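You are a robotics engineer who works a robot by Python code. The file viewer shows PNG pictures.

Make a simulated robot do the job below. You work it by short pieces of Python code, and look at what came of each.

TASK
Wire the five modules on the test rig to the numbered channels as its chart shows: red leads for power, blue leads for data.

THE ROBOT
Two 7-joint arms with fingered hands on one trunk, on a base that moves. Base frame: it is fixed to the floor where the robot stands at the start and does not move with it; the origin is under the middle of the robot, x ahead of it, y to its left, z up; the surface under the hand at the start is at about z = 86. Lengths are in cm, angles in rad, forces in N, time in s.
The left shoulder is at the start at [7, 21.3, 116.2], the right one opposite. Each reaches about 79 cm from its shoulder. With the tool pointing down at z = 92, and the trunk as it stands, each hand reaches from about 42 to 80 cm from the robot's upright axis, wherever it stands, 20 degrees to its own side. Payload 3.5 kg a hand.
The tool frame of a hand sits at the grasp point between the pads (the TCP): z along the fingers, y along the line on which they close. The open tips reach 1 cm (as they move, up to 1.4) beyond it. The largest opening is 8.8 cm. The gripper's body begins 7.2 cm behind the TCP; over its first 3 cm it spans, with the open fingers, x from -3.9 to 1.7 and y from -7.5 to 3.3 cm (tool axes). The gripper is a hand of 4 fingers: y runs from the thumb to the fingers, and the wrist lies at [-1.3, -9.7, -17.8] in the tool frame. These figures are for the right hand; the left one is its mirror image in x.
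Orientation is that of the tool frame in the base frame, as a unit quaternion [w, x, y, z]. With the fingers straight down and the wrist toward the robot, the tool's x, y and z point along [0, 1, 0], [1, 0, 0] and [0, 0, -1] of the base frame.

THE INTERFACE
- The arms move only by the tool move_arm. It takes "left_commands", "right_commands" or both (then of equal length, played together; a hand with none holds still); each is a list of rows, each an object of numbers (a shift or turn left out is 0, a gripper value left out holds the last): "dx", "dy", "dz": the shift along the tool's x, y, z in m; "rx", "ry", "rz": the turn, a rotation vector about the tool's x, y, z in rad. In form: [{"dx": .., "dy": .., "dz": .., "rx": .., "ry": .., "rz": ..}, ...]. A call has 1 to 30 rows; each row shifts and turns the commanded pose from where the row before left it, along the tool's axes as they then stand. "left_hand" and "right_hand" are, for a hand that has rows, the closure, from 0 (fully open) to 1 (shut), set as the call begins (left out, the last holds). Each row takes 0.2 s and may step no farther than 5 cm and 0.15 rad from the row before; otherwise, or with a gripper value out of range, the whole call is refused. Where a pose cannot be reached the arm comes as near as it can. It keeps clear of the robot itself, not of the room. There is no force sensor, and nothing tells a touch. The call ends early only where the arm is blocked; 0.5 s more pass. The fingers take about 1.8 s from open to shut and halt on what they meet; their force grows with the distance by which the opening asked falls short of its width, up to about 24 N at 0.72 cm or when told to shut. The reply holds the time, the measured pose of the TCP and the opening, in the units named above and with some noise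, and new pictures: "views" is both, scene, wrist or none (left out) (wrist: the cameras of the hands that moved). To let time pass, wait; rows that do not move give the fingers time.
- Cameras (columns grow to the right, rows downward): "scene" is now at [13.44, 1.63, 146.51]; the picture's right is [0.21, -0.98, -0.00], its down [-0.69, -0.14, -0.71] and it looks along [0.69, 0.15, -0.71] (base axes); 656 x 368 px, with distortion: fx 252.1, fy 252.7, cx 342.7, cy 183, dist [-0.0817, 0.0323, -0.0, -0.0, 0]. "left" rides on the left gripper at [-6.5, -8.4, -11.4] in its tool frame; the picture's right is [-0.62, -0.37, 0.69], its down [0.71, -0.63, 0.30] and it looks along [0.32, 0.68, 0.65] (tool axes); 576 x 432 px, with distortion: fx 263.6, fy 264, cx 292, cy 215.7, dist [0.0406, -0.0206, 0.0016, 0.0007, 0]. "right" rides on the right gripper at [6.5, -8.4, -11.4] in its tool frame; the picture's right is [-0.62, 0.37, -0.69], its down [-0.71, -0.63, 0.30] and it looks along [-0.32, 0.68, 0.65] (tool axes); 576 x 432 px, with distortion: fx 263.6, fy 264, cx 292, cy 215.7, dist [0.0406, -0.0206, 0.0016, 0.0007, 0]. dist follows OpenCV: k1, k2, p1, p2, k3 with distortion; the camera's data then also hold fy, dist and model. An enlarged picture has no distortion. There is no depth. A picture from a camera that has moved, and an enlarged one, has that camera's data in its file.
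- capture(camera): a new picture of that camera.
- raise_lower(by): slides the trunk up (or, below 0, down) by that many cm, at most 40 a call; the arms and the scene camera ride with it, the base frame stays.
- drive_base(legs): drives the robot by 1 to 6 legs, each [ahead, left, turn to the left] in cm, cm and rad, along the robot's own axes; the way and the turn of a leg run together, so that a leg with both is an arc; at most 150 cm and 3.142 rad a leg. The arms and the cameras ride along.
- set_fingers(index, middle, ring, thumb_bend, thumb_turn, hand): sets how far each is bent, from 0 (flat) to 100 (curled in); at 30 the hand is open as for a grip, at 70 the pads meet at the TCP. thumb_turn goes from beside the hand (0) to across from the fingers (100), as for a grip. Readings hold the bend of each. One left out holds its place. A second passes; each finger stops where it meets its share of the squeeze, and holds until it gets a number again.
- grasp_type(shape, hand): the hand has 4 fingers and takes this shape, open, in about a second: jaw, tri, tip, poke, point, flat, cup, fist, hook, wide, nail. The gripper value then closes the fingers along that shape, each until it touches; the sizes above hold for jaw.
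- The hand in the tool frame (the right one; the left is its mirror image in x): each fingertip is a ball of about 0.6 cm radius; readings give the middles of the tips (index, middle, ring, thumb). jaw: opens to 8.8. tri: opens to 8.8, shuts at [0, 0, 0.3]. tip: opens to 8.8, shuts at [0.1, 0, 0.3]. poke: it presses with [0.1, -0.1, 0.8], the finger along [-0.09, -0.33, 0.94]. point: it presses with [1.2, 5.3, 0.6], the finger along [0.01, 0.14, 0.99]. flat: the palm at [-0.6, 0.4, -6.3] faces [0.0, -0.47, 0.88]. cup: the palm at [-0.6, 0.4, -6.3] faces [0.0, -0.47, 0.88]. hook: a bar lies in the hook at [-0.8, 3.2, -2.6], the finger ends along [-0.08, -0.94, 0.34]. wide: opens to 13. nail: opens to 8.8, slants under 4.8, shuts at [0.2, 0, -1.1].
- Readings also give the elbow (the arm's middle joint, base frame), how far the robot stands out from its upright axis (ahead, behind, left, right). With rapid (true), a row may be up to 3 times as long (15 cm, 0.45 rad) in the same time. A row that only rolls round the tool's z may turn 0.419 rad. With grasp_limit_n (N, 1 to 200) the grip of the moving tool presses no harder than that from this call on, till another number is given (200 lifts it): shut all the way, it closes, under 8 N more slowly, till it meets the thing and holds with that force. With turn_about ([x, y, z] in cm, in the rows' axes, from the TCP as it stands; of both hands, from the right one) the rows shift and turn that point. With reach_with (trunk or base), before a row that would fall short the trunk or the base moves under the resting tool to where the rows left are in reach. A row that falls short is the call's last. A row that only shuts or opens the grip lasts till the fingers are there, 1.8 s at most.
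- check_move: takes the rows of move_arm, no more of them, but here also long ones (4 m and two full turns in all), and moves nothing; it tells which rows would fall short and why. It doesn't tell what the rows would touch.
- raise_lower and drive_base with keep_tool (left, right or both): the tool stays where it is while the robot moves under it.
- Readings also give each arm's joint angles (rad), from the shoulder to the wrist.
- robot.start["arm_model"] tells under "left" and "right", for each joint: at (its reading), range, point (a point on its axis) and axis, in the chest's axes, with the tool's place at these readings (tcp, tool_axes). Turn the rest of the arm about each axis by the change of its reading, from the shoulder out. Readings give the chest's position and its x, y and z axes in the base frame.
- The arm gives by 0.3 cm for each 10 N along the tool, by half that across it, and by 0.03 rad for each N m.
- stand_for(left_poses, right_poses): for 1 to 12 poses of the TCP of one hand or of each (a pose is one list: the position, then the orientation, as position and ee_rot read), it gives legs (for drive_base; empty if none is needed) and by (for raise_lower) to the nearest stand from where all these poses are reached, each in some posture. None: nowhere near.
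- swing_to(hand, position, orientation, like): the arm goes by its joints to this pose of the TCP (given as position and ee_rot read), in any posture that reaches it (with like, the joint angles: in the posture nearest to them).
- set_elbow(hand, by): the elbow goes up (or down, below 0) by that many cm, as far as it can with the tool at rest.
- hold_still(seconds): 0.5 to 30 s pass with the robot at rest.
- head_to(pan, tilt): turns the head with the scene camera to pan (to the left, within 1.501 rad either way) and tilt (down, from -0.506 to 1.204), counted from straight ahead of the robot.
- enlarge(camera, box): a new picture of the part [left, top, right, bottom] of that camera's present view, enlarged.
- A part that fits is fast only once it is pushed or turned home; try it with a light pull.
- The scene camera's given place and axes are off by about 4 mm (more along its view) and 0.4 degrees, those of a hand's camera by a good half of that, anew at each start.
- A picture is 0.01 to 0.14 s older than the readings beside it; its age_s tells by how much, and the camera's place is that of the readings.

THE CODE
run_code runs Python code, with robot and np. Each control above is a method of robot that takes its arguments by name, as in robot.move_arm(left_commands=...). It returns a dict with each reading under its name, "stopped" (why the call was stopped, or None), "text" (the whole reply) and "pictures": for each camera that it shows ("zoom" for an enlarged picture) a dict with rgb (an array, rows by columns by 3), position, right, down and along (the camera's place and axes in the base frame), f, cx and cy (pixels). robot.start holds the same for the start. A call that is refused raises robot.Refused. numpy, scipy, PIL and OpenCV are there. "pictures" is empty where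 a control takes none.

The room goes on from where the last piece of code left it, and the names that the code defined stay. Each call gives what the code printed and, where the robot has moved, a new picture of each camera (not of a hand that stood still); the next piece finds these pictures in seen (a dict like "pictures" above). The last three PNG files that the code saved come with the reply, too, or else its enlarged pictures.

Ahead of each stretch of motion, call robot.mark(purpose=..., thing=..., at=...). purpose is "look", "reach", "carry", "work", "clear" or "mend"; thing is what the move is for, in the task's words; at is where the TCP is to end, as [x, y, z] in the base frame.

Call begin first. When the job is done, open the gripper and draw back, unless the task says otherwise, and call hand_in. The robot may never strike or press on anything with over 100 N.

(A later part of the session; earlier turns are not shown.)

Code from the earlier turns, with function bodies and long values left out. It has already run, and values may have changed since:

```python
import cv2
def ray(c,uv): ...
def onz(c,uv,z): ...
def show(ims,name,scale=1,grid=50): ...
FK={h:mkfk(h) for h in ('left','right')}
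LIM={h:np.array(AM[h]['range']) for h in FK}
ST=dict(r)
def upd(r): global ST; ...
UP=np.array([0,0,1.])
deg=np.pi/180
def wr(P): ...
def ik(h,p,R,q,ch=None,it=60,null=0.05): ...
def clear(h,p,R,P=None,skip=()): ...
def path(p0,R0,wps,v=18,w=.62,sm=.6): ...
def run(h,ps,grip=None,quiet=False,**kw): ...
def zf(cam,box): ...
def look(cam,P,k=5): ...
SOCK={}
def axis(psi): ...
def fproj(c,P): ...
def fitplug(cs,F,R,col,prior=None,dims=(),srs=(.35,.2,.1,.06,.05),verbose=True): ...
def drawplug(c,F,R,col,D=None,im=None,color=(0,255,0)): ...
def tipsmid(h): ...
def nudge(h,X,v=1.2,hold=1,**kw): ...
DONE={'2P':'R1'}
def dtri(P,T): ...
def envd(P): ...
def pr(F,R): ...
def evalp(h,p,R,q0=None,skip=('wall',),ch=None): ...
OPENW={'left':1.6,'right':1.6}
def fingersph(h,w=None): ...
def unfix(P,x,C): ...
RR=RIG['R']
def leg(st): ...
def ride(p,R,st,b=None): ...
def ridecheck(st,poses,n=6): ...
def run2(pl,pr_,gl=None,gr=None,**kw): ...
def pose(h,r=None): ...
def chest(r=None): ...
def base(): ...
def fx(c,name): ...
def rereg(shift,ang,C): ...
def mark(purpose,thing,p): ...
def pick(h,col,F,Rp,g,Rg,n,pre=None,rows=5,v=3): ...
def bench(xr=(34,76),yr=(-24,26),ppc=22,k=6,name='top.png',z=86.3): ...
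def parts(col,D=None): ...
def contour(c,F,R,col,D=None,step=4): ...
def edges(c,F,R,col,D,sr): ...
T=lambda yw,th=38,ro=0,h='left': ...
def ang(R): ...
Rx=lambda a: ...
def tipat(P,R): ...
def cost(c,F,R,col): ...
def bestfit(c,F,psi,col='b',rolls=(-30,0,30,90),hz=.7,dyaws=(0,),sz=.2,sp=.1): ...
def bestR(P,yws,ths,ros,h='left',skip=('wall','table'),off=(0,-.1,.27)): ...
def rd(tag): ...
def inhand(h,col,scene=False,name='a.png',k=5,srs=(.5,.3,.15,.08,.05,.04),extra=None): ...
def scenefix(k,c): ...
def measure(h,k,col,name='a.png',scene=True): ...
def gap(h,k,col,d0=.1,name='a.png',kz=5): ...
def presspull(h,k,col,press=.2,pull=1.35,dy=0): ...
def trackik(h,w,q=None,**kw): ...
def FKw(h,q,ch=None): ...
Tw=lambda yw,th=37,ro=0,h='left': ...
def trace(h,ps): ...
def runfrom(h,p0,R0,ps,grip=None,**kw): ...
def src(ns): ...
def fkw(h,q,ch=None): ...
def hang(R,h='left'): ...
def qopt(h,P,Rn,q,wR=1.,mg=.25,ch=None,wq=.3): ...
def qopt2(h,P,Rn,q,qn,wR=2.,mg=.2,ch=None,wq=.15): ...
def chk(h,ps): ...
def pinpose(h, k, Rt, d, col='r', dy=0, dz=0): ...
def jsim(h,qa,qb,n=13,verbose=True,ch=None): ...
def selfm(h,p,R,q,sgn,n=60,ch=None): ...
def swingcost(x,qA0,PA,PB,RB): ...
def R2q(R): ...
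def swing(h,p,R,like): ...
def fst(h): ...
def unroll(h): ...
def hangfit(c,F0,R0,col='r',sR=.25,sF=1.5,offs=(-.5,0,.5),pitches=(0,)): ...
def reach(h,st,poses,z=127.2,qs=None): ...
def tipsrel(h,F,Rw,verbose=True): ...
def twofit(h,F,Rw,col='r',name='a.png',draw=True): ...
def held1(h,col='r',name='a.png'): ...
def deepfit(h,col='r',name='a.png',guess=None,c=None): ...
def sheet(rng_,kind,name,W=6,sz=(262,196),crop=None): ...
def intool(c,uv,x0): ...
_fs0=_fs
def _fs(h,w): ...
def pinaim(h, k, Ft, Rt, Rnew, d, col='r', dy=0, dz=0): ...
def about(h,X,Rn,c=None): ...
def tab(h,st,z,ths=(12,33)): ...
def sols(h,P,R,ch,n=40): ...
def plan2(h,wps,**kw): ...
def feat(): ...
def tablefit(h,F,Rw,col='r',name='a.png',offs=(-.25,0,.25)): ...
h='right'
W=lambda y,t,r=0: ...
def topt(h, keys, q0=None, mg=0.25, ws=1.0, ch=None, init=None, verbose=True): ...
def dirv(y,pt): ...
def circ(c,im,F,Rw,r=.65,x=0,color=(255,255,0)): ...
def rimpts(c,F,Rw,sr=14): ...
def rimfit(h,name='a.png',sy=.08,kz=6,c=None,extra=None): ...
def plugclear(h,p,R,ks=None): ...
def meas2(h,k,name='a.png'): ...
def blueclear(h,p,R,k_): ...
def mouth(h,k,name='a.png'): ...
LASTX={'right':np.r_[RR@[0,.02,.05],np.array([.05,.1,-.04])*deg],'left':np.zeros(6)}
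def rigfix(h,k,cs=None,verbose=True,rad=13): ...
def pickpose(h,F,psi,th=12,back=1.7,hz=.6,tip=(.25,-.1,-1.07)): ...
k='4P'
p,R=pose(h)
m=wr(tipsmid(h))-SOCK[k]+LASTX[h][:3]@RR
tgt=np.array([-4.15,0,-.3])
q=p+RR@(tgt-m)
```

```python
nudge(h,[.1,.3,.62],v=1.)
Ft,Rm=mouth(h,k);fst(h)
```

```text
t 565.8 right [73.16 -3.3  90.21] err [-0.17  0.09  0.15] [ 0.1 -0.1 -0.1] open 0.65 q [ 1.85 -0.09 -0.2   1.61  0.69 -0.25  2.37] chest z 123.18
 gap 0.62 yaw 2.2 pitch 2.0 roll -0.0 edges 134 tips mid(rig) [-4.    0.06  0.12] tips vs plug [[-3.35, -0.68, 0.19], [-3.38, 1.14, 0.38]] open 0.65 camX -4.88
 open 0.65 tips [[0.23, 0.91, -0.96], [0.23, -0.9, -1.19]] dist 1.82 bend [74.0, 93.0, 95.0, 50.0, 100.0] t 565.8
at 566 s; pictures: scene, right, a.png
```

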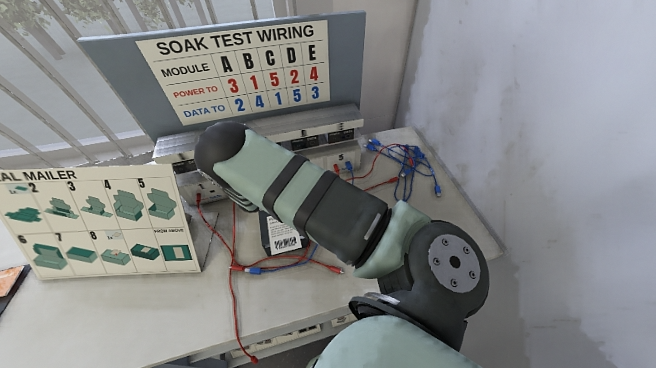

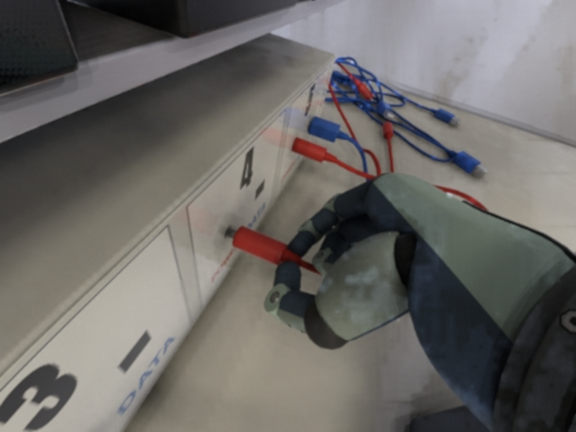

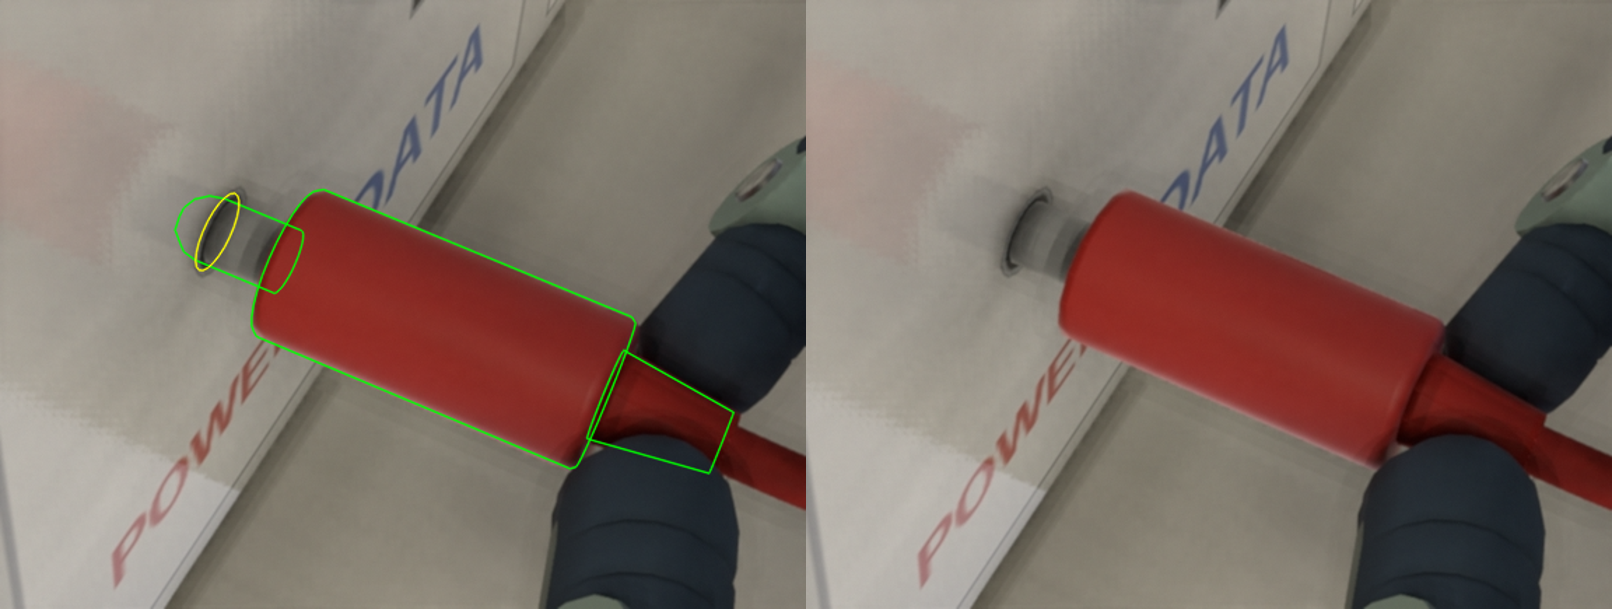

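```python
p,R=pose(h);a=p+RR@[.25,.12,.1];b=p+RR@[1.0,.14,.12]
run(h,path(p,R,[(a,R,1.),(b,R,1.2)],sm=.2)+[(b,R)])
Ft,Rm=mouth(h,k);fst(h)
```

```text
t 567.7 right [73.68 -3.24 90.21] err [-0.46 -0.18 -0.12] [-0.3 -0.1  0.1] open 0.51 q [ 1.84 -0.09 -0.21  1.58  0.68 -0.27  2.35] chest z 123.09
 gap 0.14 yaw -1.1 pitch -2.5 roll 0.1 edges 130 tips mid(rig) [-3.32  0.15  0.22] tips vs plug [[-3.14, -0.83, 0.01], [-3.24, 1.01, 0.18]] open 0.51 camX -4.32
 open 0.51 tips [[0.23, 0.91, -0.96], [0.25, -0.93, -1.16]] dist 1.85 bend [74.0, 93.0, 95.0, 50.0, 100.0] t 567.7
at 568 s; pictures: scene, right, a.png
```

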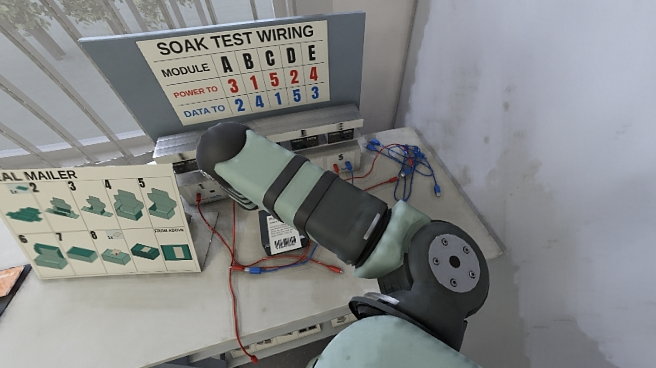

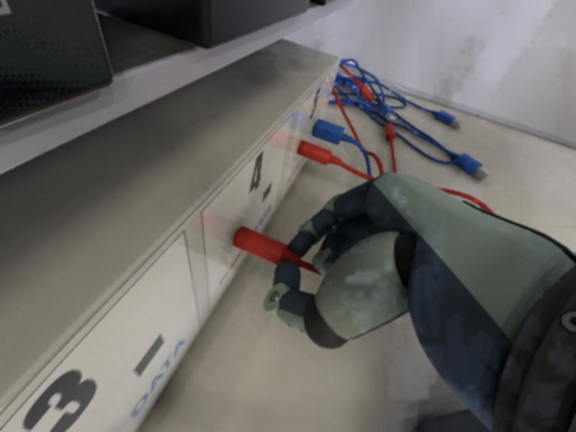

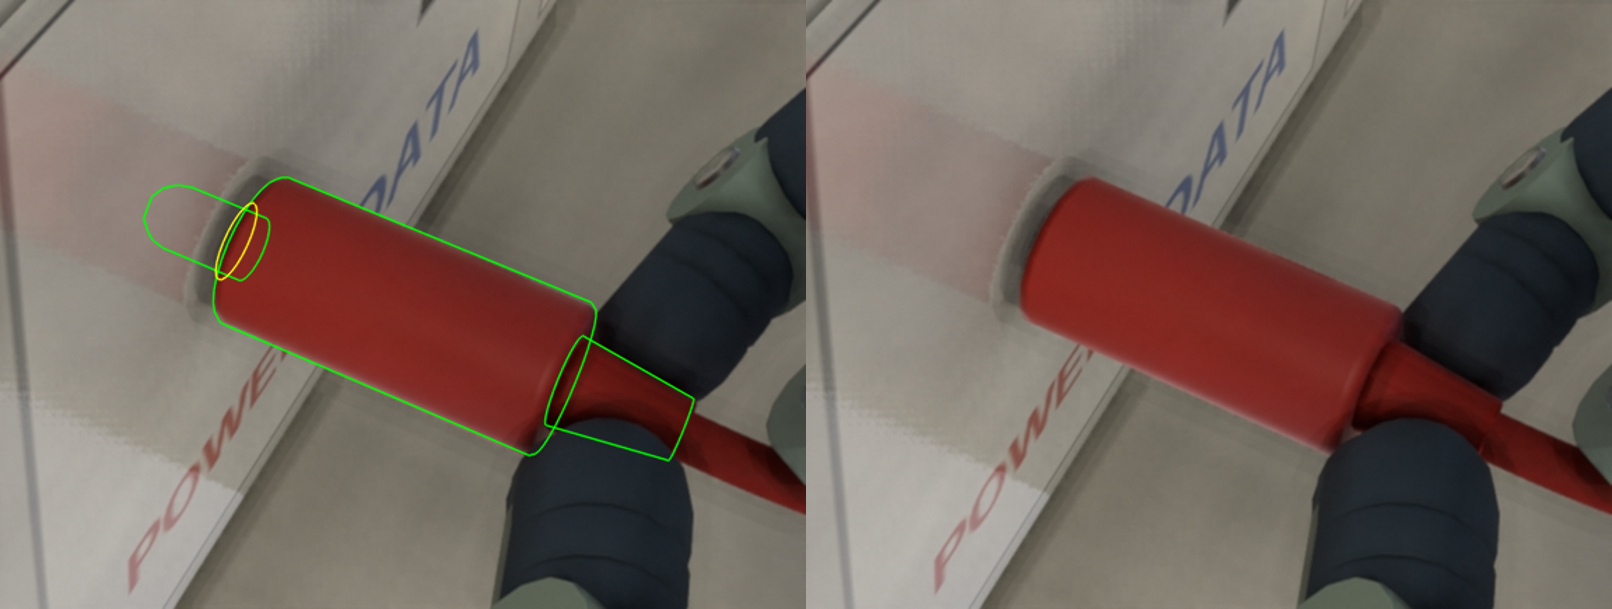

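```python
presspull(h,k,'r',press=.35,pull=1.55);fst(h)
cs=bench((55,98),(-58,-14),ppc=28,name='top.png')
```

```text
t 569.6 right [73.05 -3.26 90.24] err [0.56 0.1  0.03] [ 0.3  0.3 -0.2] open 0.37 q [ 1.84 -0.11 -0.22  1.62  0.66 -0.26  2.39] chest z 123.21
 GAP -0.00 [-0.   -0.03] yaw -2.4 pitch 1.4 roll 0.0 edges 154 tips [[-4.05, -0.36, 0.31], [-4.12, 1.15, 0.37]] mid [-4.09  0.39  0.34] open 0.37
 open 0.37 tips [[0.34, 0.6, -1.12], [0.3, -0.9, -1.22]] dist 1.50 bend [75.0, 93.0, 95.0, 50.0, 100.0] t 569.6
at 570 s; pictures: scene, right, a.png, top.png
```

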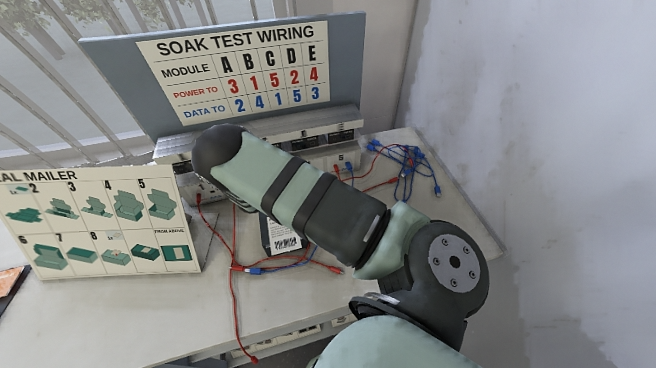

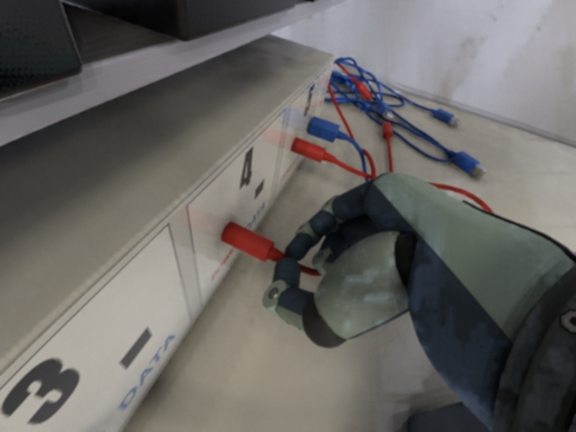

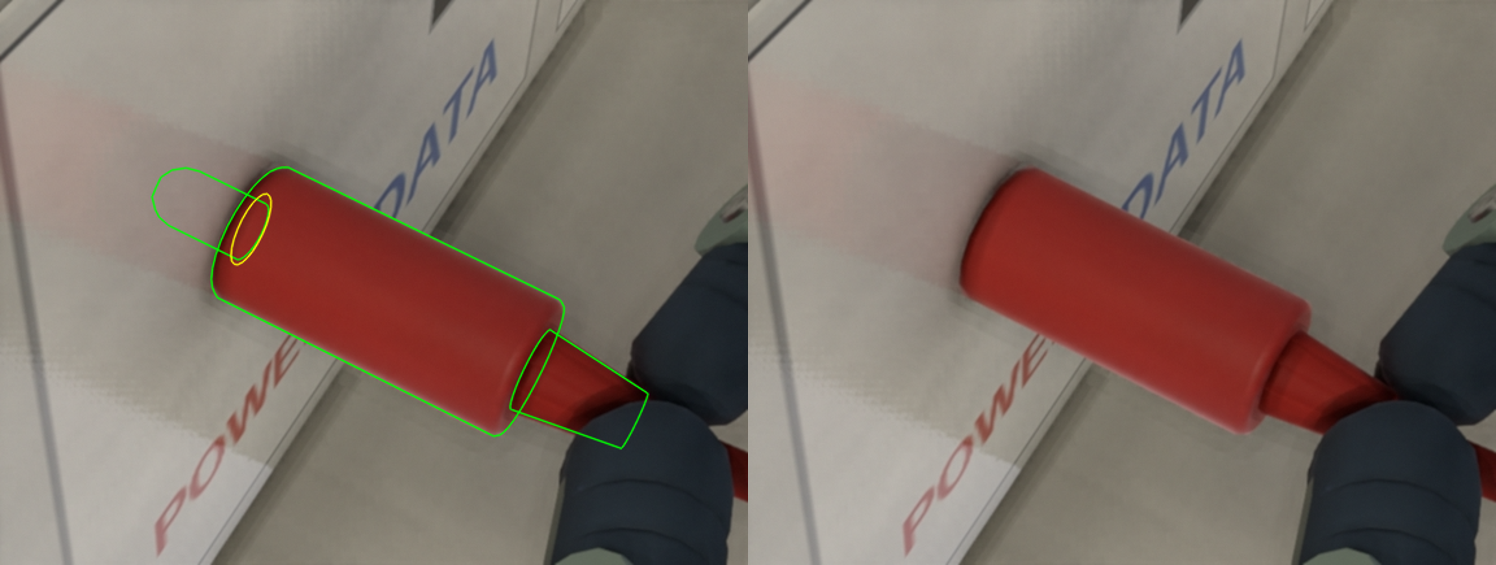

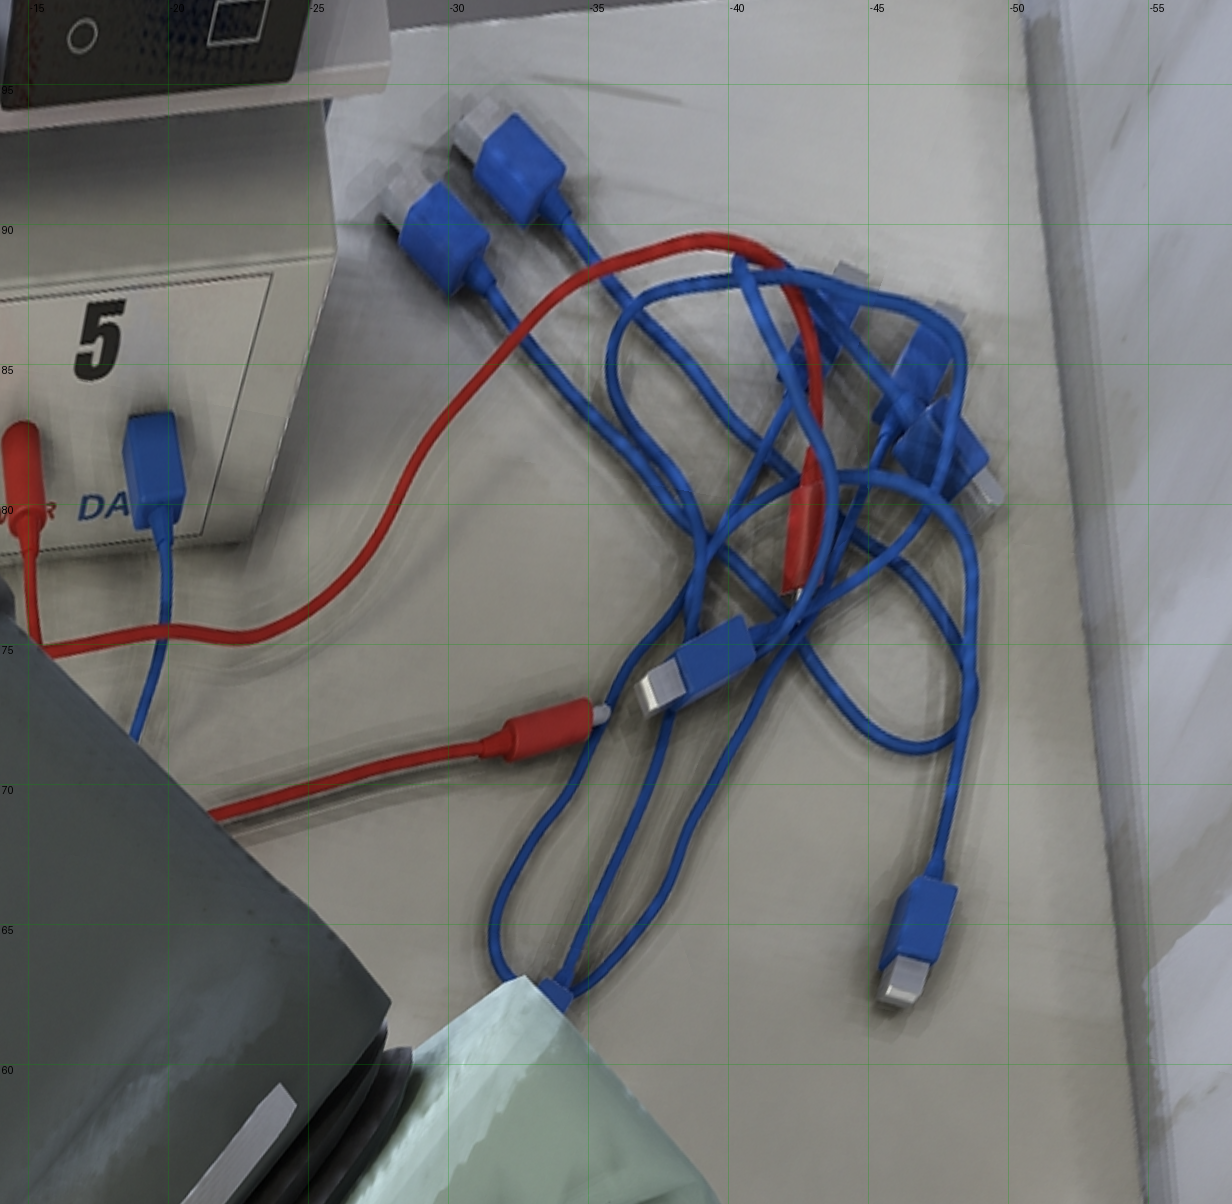

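```python
DONE['4P']='R5'
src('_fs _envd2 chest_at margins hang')
z1=zf(h,[320,40,500,175]);z2=zf('scene',[355,128,464,189]);show([z1],'a.png',scale=2.2,grid=0);show([z2],'b.png',scale=2,grid=0)
```

```text
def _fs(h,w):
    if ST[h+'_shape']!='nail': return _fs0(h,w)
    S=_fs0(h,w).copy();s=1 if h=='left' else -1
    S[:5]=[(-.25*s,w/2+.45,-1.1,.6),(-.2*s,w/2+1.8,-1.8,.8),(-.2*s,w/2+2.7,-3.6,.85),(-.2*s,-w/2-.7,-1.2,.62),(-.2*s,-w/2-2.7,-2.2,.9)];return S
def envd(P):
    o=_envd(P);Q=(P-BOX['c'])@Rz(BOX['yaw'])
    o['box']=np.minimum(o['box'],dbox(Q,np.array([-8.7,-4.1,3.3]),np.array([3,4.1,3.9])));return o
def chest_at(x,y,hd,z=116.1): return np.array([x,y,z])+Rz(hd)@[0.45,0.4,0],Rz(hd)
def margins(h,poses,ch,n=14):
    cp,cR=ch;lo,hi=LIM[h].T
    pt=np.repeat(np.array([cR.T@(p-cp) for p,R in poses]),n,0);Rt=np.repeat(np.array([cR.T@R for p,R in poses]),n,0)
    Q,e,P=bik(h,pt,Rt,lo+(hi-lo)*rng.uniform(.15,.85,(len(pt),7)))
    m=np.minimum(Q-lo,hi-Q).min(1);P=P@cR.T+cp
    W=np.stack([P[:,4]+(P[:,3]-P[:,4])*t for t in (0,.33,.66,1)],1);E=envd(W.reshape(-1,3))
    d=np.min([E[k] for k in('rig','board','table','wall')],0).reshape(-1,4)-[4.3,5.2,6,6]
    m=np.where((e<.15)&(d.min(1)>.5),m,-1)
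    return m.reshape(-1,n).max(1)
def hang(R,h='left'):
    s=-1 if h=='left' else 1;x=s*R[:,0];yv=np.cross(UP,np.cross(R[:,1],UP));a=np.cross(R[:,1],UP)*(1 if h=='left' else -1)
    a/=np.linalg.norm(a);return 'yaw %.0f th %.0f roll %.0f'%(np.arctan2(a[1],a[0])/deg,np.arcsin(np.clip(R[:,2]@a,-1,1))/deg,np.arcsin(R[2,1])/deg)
at 570 s; pictures: a.png, b.png
```

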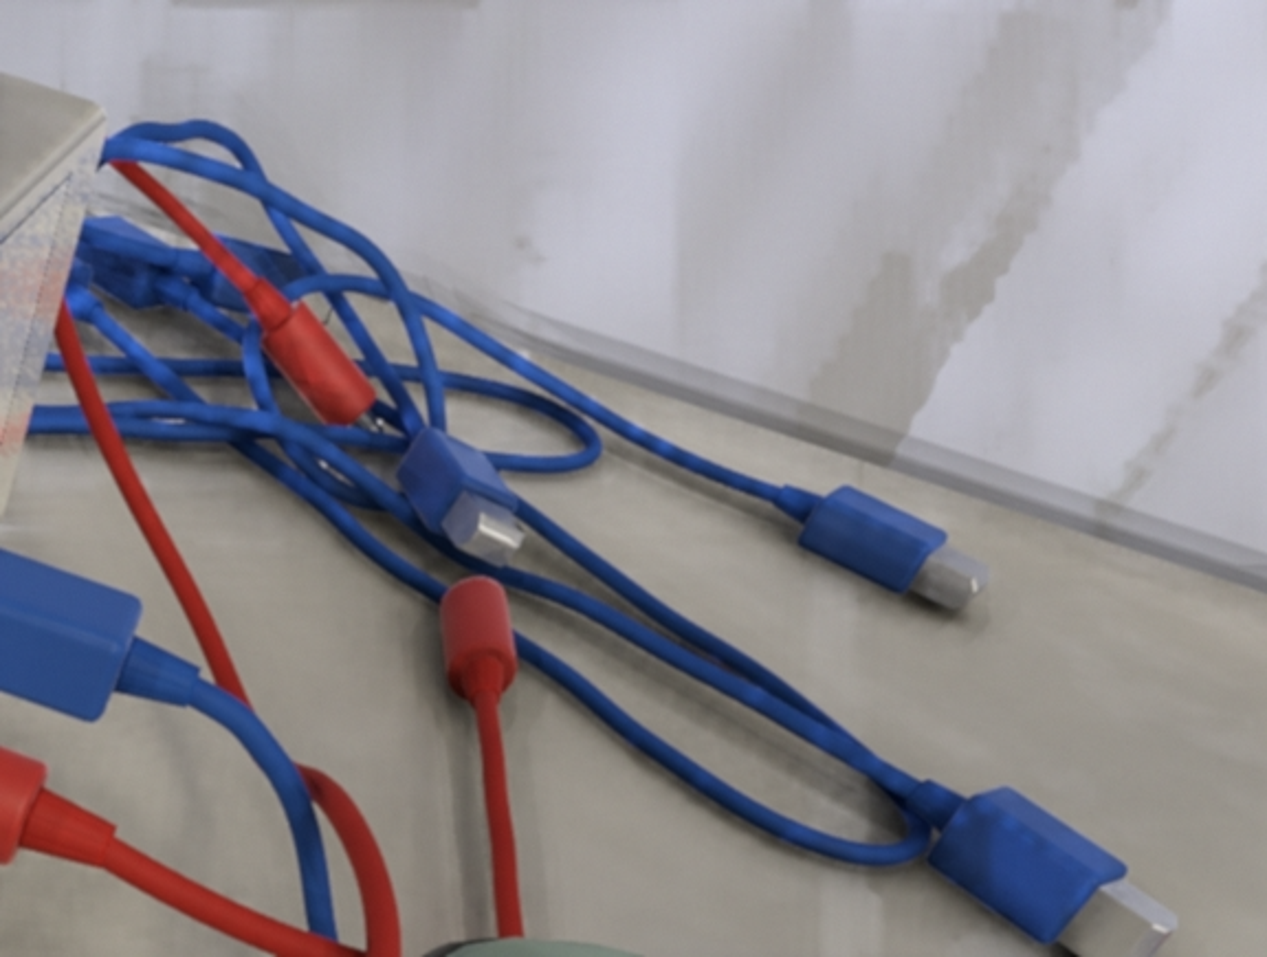

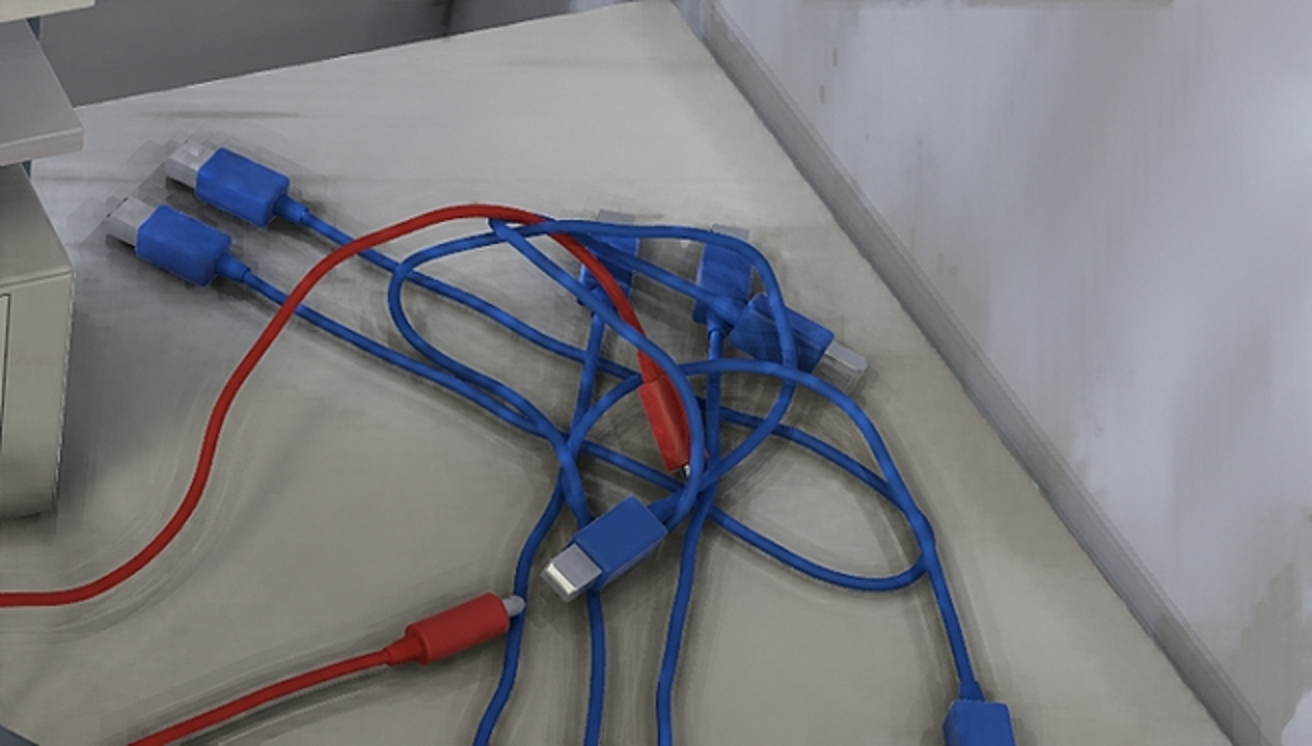

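```python
def tri(c1,u1,c2,u2):
    o1,d1=ray(c1,u1);o2,d2=ray(c2,u2);t=np.linalg.lstsq(np.array([d1,-d2]).T,o2-o1,rcond=None)[0];a,b=o1+d1*t[0],o2+d2*t[1];return (a+b)/2,np.linalg.norm(a-b)
P1f,e1=tri(z1,np.array([478,522])/2.2,z2,np.array([587,560])/2);P1r,e2=tri(z1,np.array([432,452])/2.2,z2,np.array([650,516])/2);print(P1f,e1,P1r,e2)
def multifit(cs,F,a,col='b',rolls=(0,30,60,90,120,150),prior=None,name='a.png',sF=1.,sR=.3,crop=70):
    a=np.array(a,float);a/=np.linalg.norm(a);y=np.cross(UP,a);y/=np.linalg.norm(y);R0=np.array([a,y,np.cross(a,y)]).T;o=[]
    for ro in (rolls if col=='b' else (0,)):
        R1=R0@Rx(ro*deg);F_,R_,_=fitplug(cs,F,R1,col,prior=lambda F2,R2:np.r_[(F2-F)/sF,(R2[:,0]-a)/sR,prior(F2,R2) if prior else []],srs=(.5,.3,.15,.08,.05),verbose=False)
        o.append((sum(cost(c,F_,R_,col) for c in cs),F_,R_))
    o.sort(key=lambda t:-t[0])
    for s,F_,R_ in o[:3]: print('  %.0f'%s,F_.round(2),'yaw %.0f pitch %.0f roll %.0f'%(np.arctan2(R_[1,0],R_[0,0])/deg,np.arcsin(R_[2,0])/deg,(np.arctan2(R_[2,1],R_[2,2])/deg+90)%180-90))
    s,F_,R_=o[0];ims=[]
    for c in cs:
        im=drawplug(c,F_,R_,col);u=fproj(c,np.array([F_-R_[:,0]*1.2]))[0];w=int(c['f']/np.linalg.norm(F_-c['position'])*3.6)
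        ims.append(cv2.resize(cv2.getRectSubPix(im,(2*w,2*w),(float(u[0]),float(u[1]))),(360,360),interpolation=cv2.INTER_CUBIC))
    if name: show(ims,name,grid=0)
    multifit.ims=ims;return F_,R_
al=[]
ca=look(h,[P1f],6);cb=look('scene',[P1f],6);FP1,RP1=multifit([ca,cb],P1f,P1f-P1r,name=None);al+=multifit.ims
F=onz(z1,np.array([912,565])/2.2,86.7);ca=look(h,[F],6);cb=look('scene',[F],6);FP2,RP2=multifit([ca,cb],np.array([63.6,-46.4,86.7]),axis(165*deg),name=None);al+=multifit.ims
F=onz(z1,np.array([1085,905])/2.2,86.8);ca=look(h,[F],6);FP3,RP3=multifit([ca],F,axis(160*deg),name=None,prior=lambda F,R:[(F[2]-86.8)/.2]);al+=multifit.ims
show(al,'a.png',grid=0)
```

```text
[ 72.826 -37.653  87.236] 0.3281035355318491 [ 74.402 -40.232  87.186] 0.0159104550950207
  40 [ 72.81 -37.44  87.29] yaw 120 pitch 2 roll -13
  31 [ 72.86 -37.52  87.22] yaw 124 pitch 9 roll -80
  29 [ 72.96 -37.62  87.18] yaw 123 pitch 7 roll -80
  98 [ 63.2  -46.18  86.61] yaw 164 pitch -0 roll 2
  95 [ 63.19 -46.17  86.61] yaw 164 pitch -0 roll 2
  93 [ 63.21 -46.2   86.61] yaw 165 pitch -0 roll 73
  80 [ 59.58 -32.22  86.69] yaw 146 pitch 1 roll -90
  80 [ 59.64 -31.9   86.82] yaw 155 pitch -3 roll -64
  77 [ 59.67 -31.92  86.82] yaw 165 pitch -7 roll 48
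at 570 s; pictures: a.png
```

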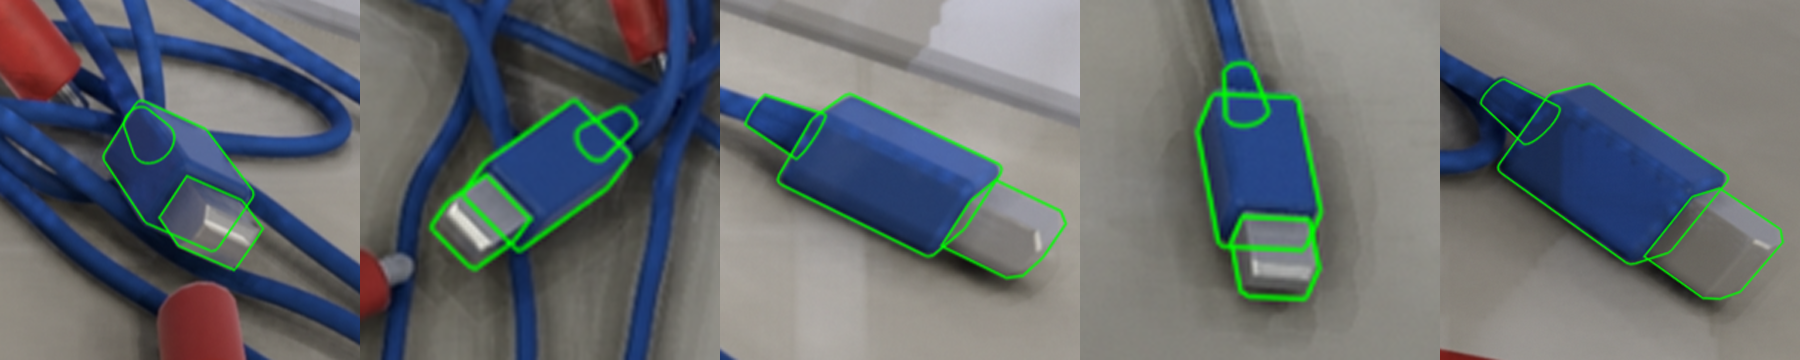

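```python
al=[]
ca=look(h,[P1f],6);cb=look('scene',[P1f],6)
for c in (ca,cb):
    multifit([c],P1f,P1f-P1r,name=None,rolls=(-45,-25,0,25,45,70,90,110),prior=lambda F,R:[(F[2]-87.25)/.1,R[2,0]/.08],sF=.5,sR=.08);al+=multifit.ims
    u=fproj(c,np.array([P1f]))[0];w=int(c['f']/np.linalg.norm(P1f-c['position'])*3.);al.append(cv2.resize(cv2.getRectSubPix(c['rgb'],(2*w,2*w),(float(u[0]),float(u[1]))),(360,360),interpolation=cv2.INTER_CUBIC))
show(al,'a.png',grid=0,scale=1.2)
print(_fs0('right',2.0).round(2))
```

```text
22 [ 72.74 -37.49  87.24] yaw 122 pitch 1 roll -13
  17 [ 72.77 -37.17  87.24] yaw 125 pitch 3 roll 80
  17 [ 72.77 -37.16  87.24] yaw 125 pitch 3 roll 80
  22 [ 72.89 -37.55  87.25] yaw 120 pitch 1 roll -10
  20 [ 72.85 -37.46  87.25] yaw 119 pitch -0 roll -80
  20 [ 72.84 -37.45  87.25] yaw 119 pitch -1 roll -81
[[ 0.    2.1  -1.2   0.75]
 [ 0.    3.   -3.    0.75]
 [ 0.    2.3  -5.    0.8 ]
 [ 0.   -2.4  -1.    0.8 ]
 [ 0.   -3.2  -3.    1.  ]
 [-0.85  2.4  -1.8   0.75]
 [-2.2   2.4  -2.2   0.75]
 [-0.85  0.8  -2.4   0.7 ]
 [-2.15  0.7  -2.9   0.7 ]]
at 570 s; pictures: a.png
```

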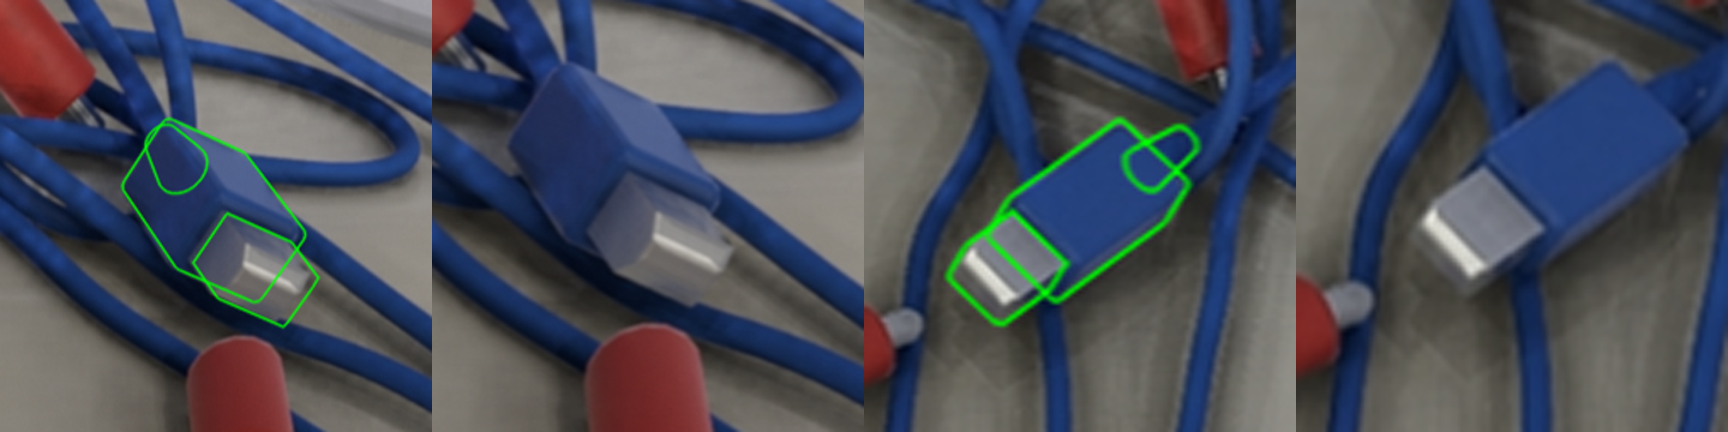

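```python
FP1,RP1=multifit([ca,cb],P1f,P1f-P1r,name=None,rolls=(-10,))
C1=FP1-RP1[:,0]*1.7+[0,0,.1]
_sh=ST['right_shape'];ST['right_shape']='tip';OPENW[h]=3.0
for yw in (120,110,100):
  for th in (20,28,35):
    o=[]
    for ro in (-10,0,10):
        Rg=W(yw,th,ro);pg=C1-Rg@[.1,0,.3];e,m,c_,q=evalp(h,pg,Rg,q0=[2.4,1.,-1.2,1.8,-1,.3,-.9],skip=());o.append('ro%d e%.1f m%.2f wall%s tab%.1f'%(ro,e,m,c_['wall'],c_['table'][0]))
    print(yw,th,' | '.join(o))
ST['right_shape']=_sh
```

```text
39 [ 72.9  -37.34  86.97] yaw 117 pitch -5 roll -13
120 20 ro-10 e0.0 m0.44 wall(1.1, 49) tab1.0 | ro0 e0.0 m0.37 wall(2.1, 49) tab1.5 | ro10 e0.0 m0.50 wall(4.3, 0) tab1.3
120 28 ro-10 e0.0 m0.44 wall(-0.0, 0) tab0.9 | ro0 e0.0 m0.38 wall(1.0, 0) tab1.4 | ro10 e3.2 m0.01 wall(2.1, 0) tab1.1
120 35 ro-10 e1.7 m0.01 wall(-1.6, 0) tab0.8 | ro0 e18.8 m0.01 wall(-0.6, 0) tab1.1 | ro10 e25.1 m0.01 wall(0.4, 0) tab0.7
110 20 ro-10 e0.0 m0.32 wall(1.1, 49) tab1.0 | ro0 e0.0 m0.47 wall(2.4, 49) tab1.5 | ro10 e0.0 m0.58 wall(4.0, 49) tab1.3
110 28 ro-10 e0.0 m0.46 wall(0.9, 49) tab0.9 | ro0 e0.0 m0.41 wall(1.5, 49) tab1.4 | ro10 e0.0 m0.34 wall(2.7, 0) tab1.1
110 35 ro-10 e0.0 m0.47 wall(-0.3, 0) tab0.8 | ro0 e0.0 m0.45 wall(0.3, 0) tab1.1 | ro10 e0.0 m0.18 wall(0.9, 0) tab0.7
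100 20 ro-10 e0.0 m0.37 wall(3.0, 49) tab1.0 | ro0 e0.0 m0.49 wall(3.8, 49) tab1.5 | ro10 e0.0 m0.59 wall(4.7, 49) tab1.3
100 28 ro-10 e0.0 m0.29 wall(0.7, 49) tab0.9 | ro0 e0.0 m0.41 wall(1.5, 49) tab1.4 | ro10 e0.0 m0.46 wall(2.6, 49) tab1.1
100 35 ro-10 e0.0 m0.40 wall(0.6, 49) tab0.8 | ro0 e0.0 m0.44 wall(0.9, 49) tab1.1 | ro10 e0.0 m0.39 wall(1.8, 0) tab0.7
at 570 s; pictures: none, as the robot has not moved
```

```python
p,R=pose(h);OPENW[h]=2.0
wps=[(p+RR@[-1.,0,3.5],R,7),((69,-13,99),W(25,28),14)]
ps=plan2(h,wps,w=.68)
if plan2.ok:
    mark('clear','red plug in channel 4 power',ps[-1][0]);run(h,[(p,R)]*2+ps,grip=.775)
    upd(robot.grasp_type(shape='tip',hand=h));OPENW[h]=3.2
    Rg=W(115,25,2);pg=C1-Rg@[.1,0,.3]
    wps=[((70,-27,98),W(75,25),14),(pg+[-.5,.8,5.5],Rg,10)]
    ps=plan2(h,wps,w=.68);trace(h,ps)
    if plan2.ok:
        mark('reach','blue lead for channel 3 data',ps[-1][0]);run(h,ps,grip=.66);fst(h)
        ca=look(h,[FP1-RP1[:,0]],4);F_,R_=multifit([ca],FP1,RP1[:,0],rolls=(-30,-13,5),prior=lambda F,R:[(F[2]-87.2)/.3,R[2,0]/.1],sF=.5,sR=.1)
```

```text
sim rows 10 err 0.00 margin 0.29 q [ 2.36  0.25 -0.22  2.22  0.71  0.28  1.84] elbow [ 49.  -7. 141.] {'rig': (2.8, 36, 0), 'board': (14.2, 49, 0), 'table': (3.9, 46, 0), 'wall': (39.1, 42, 9), 'box': (1.8, 19, 0)}
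check: every row is in reach
t 572.8 right [ 69.07 -12.97  98.99] err [ 0.07  0.03 -0.01] [ 0.  -0.1 -0.2] open 1.99 q [ 2.29  0.03 -0.4   2.24  0.43  0.26  1.9 ] chest z 123.21
sim rows 16 err 0.00 margin 0.19 q [ 2.44  1.57 -1.04  0.57 -1.26 -0.63 -0.06] elbow [ 49. -38. 120.] {'rig': (6.2, 41, 5), 'board': (27.3, 36, 0), 'table': (7.1, 43, 14), 'wall': (0.2, 49, 15), 'box': (11.1, 43, 0)}
check: every row is in reach
0.28/3 0.26/3 0.23/3 0.22/3 0.24/3 0.29/3 0.38/3 0.47/0 0.45/4 0.37/4 0.31/4 0.27/4 0.22/4 0.19/4 0.19/4 0.20/4
STOP stopped in row 16 (right hand): the arm was blocked; the commanded pose is now the measured one
time: 577.9
left_position: [2.66, 39.5, 112.93]
left_ee_rot: [0.114, -0.603, 0.784, 0.093]
left_opening: 2.63
left_shape: nail
left_bend: [69.0, 93.0, 95.0, 50.0, 100.0]
left_fingertips: [[-0.19, 1.96, -1.04], [0.69, -0.24, -3.99], [2.07, -0.66, -4.59], [-0.26, -2.04, -1.21]]
left_joint angles: [2.958, 0.274, 0.288, 2.513, 1.168, -0.503, 1.841]
left_elbow: [-2.2, 22.63, 150.78]
right_position: [72.71, -36.85, 93.53]
right_ee_rot: [-0.193, 0.561, 0.797, 0.11]
right_opening: 2.9
right_shape: tip
right_bend: [56.0, 93.0, 95.0, 57.0, 100.0]
right_fingertips: [[0.04, 2.08, 0.34], [-0.67, -0.34, -4.0], [-2.19, -0.55, -4.61], [0.03, -2.26, 0.25]]
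right_joint angles: [2.644, 1.377, -1.37, 0.932, -1.208, -0.408, -0.157]
right_elbow: [51.04, -36.62, 125.67]
right joints allow a turn about the tool's z of: [2.793, -0.175]
trunk travel left (down, up): [-79.6, 4.4]
robot x, y, heading: [8.02, -7.86, 0.806]
stands out: [39.8, 26.5, 41.3, 75.9]
chest position: [8.03, -7.55, 123.14]
chest axes: [[0.6927, 0.7212, -0.0019], [-0.7212, 0.6927, -0.0006], [0.0009, 0.0018, 1.0]]
head pan, tilt: [-1.0, 0.88]
stopped in row 16 (right hand): the arm was blocked; the commanded pose is now the measured one
t 577.9 right [ 72.71 -36.85  93.53] err [-0.56  1.39  0.58] [-1.7  0.8  4.4] open 2.9 q [ 2.64  1.38 -1.37  0.93 -1.21 -0.41 -0.16] chest z 123.14
 open 2.9 tips [[0.04, 2.08, 0.34], [0.03, -2.26, 0.25]] dist 4.34 bend [56.0, 93.0, 95.0, 57.0, 100.0] t 577.9
  9 [ 72.27 -37.3   87.09] yaw 118 pitch -3 roll -32
  7 [ 72.55 -37.37  87.15] yaw 115 pitch -2 roll 12
  6 [ 72.58 -37.46  87.16] yaw 115 pitch -2 roll -6
at 578 s; pictures: scene, right, a.png
```

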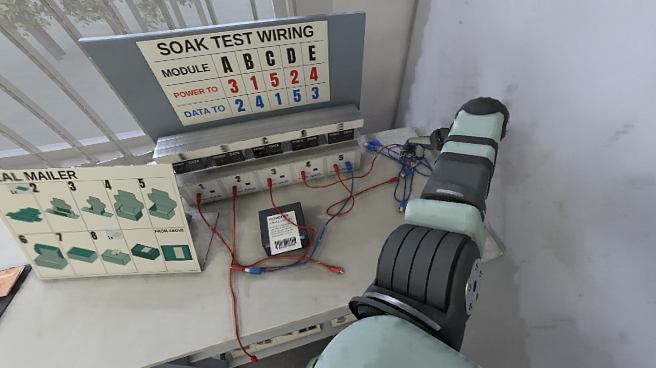

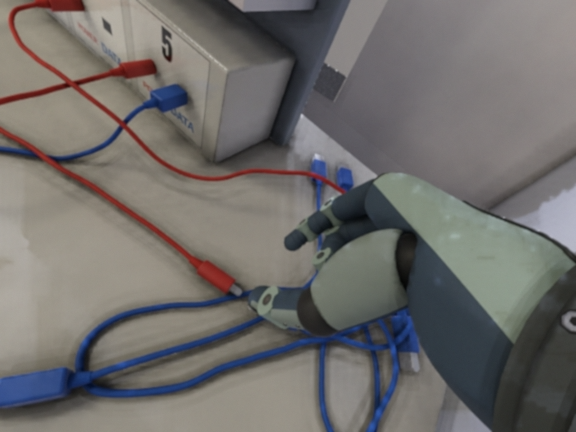

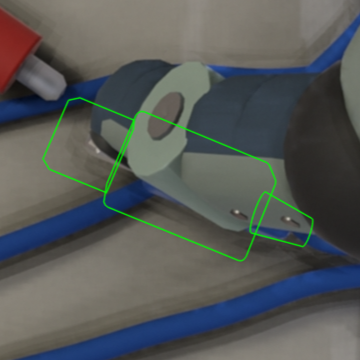

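```python
p,R=pose(h);q=np.array(ST['right_joint angles']);cp,cR=chest();pp,R_,P_,A=FK[h](q);P_=P_@cR.T+cp
print(P_.round(1),wr(P_).round(1));print(clear(h,p,R,P_))
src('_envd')
b=base();rt=np.array([np.sin(b[2]),-np.cos(b[2])]);print('wrist right of axis',(P_[4,:2]-b[:2])@rt,'ahead',(P_[4,:2]-b[:2])@[np.cos(b[2]),np.sin(b[2])],'elbow',(P_[3,:2]-b[:2])@rt)
show([zf('scene',[400,60,560,240])],'a.png',scale=2,grid=0)
```

```text
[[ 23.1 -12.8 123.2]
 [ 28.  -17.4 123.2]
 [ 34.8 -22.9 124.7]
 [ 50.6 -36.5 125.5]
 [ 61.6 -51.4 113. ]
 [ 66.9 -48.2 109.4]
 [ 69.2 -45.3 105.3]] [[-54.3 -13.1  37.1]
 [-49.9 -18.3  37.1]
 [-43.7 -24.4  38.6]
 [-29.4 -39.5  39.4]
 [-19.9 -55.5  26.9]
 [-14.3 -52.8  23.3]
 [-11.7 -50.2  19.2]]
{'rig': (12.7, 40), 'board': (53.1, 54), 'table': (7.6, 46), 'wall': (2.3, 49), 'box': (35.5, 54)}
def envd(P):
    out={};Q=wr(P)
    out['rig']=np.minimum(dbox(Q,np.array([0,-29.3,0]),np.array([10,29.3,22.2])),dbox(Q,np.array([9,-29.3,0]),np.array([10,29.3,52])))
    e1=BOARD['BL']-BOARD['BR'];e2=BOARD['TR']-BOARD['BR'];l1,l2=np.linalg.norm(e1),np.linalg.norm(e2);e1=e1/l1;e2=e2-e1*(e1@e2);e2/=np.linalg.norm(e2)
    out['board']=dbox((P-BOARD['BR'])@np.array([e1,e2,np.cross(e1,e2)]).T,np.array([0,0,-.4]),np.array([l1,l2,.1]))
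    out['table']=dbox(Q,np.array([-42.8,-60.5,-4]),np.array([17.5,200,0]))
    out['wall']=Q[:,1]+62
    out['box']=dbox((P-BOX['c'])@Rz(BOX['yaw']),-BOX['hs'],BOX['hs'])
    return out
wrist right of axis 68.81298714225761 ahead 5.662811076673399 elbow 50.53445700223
at 578 s; pictures: a.png
```

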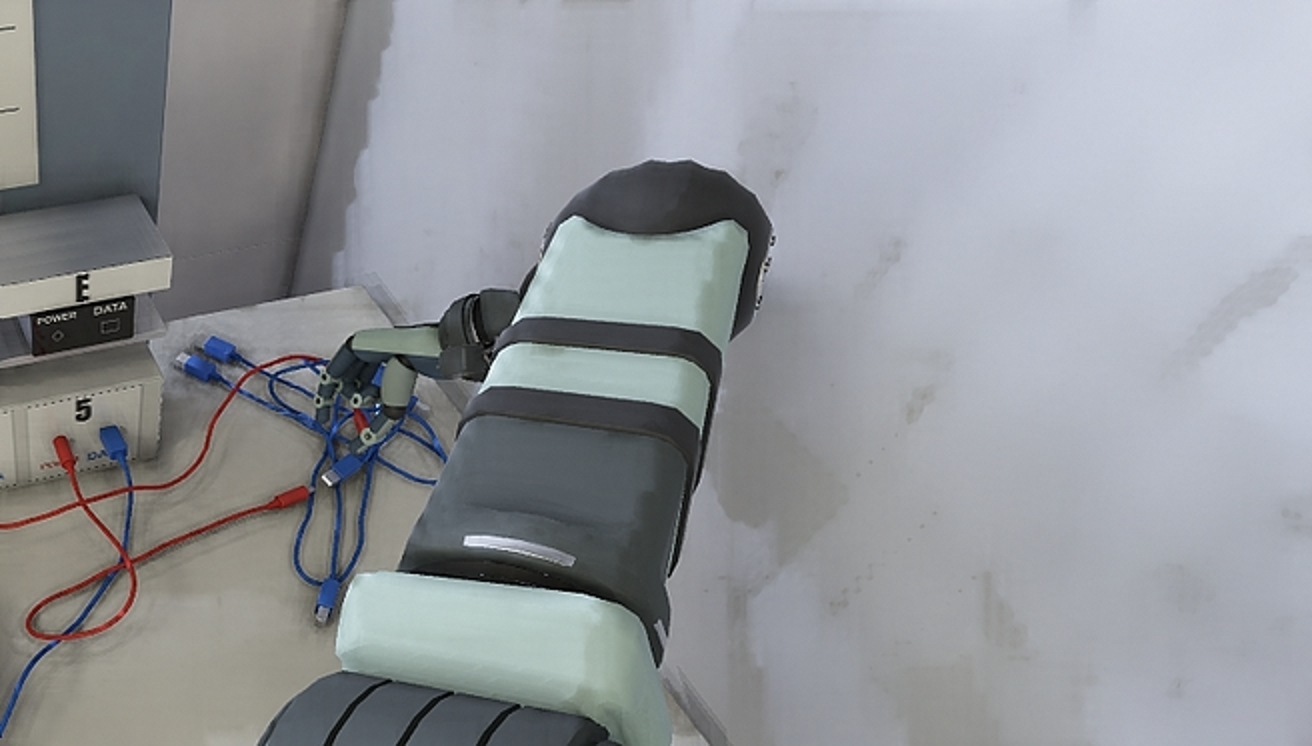

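```python
_envd3=envd
def envd(P):
    o=_envd3(P);o['wall']=wr(P)[:,1]+59.6;return o
def plan2(h,wps,lim=None,**kw):
    p,R=pose(h);ps=path(p,R,wps,**{k_:v for k_,v in kw.items() if k_ in('v','w','sm')});skip=kw.get('skip',())
    q=np.array(ST[h+'_joint angles']);lo,hi=LIM[h].T;worst={};em=0;mm=9
    for i,(p_,R_) in enumerate(ps):
        q,e,P=ik(h,p_,R_,q,it=25,null=.1);em=max(em,e);mm=min(mm,np.minimum(q-lo,hi-q).min())
        for k_,v in clear(h,p_,R_,P,skip).items():
            if k_ not in worst or v[0]<worst[k_][0]: worst[k_]=(v[0],v[1],i)
    L=dict(rig=.3,board=1.5,table=-.25,wall=.8,box=.3);L.update(lim or {});bad=[k_ for k_,v in worst.items() if v[0]<L[k_]]
    t=chk(h,ps);plan2.ok=t.startswith('every') and not bad
    print('sim rows',len(ps),'err %.2f margin %.2f'%(em,mm),'q',q.round(2),'elbow',P[3].round(0),worst,'\ncheck:',t,'| TOO CLOSE: %s'%bad if bad else '');return ps
for yw in (118,110,102):
  for th in (10,16,22):
    o=[]
    for ro in (-5,5,12):
        Rg=W(yw,th,ro);pg=C1-Rg@[.1,0,.3];e,m,c_,q=evalp(h,pg,Rg,skip=());o.append('ro%d e%.1f m%.2f wall%s'%(ro,e,m,c_['wall']))
    print(yw,th,' | '.join(o))
```

```text
118 10 ro-5 e0.0 m0.45 wall(1.0, 49) | ro5 e0.0 m0.54 wall(2.9, 49) | ro12 e0.0 m0.61 wall(4.3, 49)
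118 16 ro-5 e0.0 m0.38 wall(-0.6, 49) | ro5 e0.0 m0.43 wall(1.4, 49) | ro12 e0.0 m0.49 wall(3.2, 49)
118 22 ro-5 e0.0 m0.41 wall(-0.7, 49) | ro5 e0.0 m0.30 wall(0.7, 49) | ro12 e0.0 m0.30 wall(1.7, 0)
110 10 ro-5 e0.0 m0.49 wall(2.4, 49) | ro5 e0.0 m0.54 wall(3.9, 49) | ro12 e0.0 m0.59 wall(4.9, 49)
110 16 ro-5 e0.0 m0.43 wall(0.5, 49) | ro5 e0.0 m0.49 wall(2.0, 49) | ro12 e0.0 m0.54 wall(3.2, 49)
110 22 ro-5 e0.0 m0.34 wall(-1.2, 49) | ro5 e0.0 m0.36 wall(0.4, 49) | ro12 e0.0 m0.37 wall(2.0, 49)
102 10 ro-5 e0.0 m0.51 wall(4.0, 49) | ro5 e0.0 m0.54 wall(5.0, 49) | ro12 e0.0 m0.58 wall(5.8, 49)
102 16 ro-5 e0.0 m0.47 wall(2.0, 49) | ro5 e0.0 m0.49 wall(3.0, 49) | ro12 e0.0 m0.53 wall(3.8, 49)
102 22 ro-5 e0.0 m0.41 wall(0.1, 49) | ro5 e0.0 m0.43 wall(1.1, 49) | ro12 e0.0 m0.45 wall(2.0, 49)
at 578 s; pictures: none, as the robot has not moved
```

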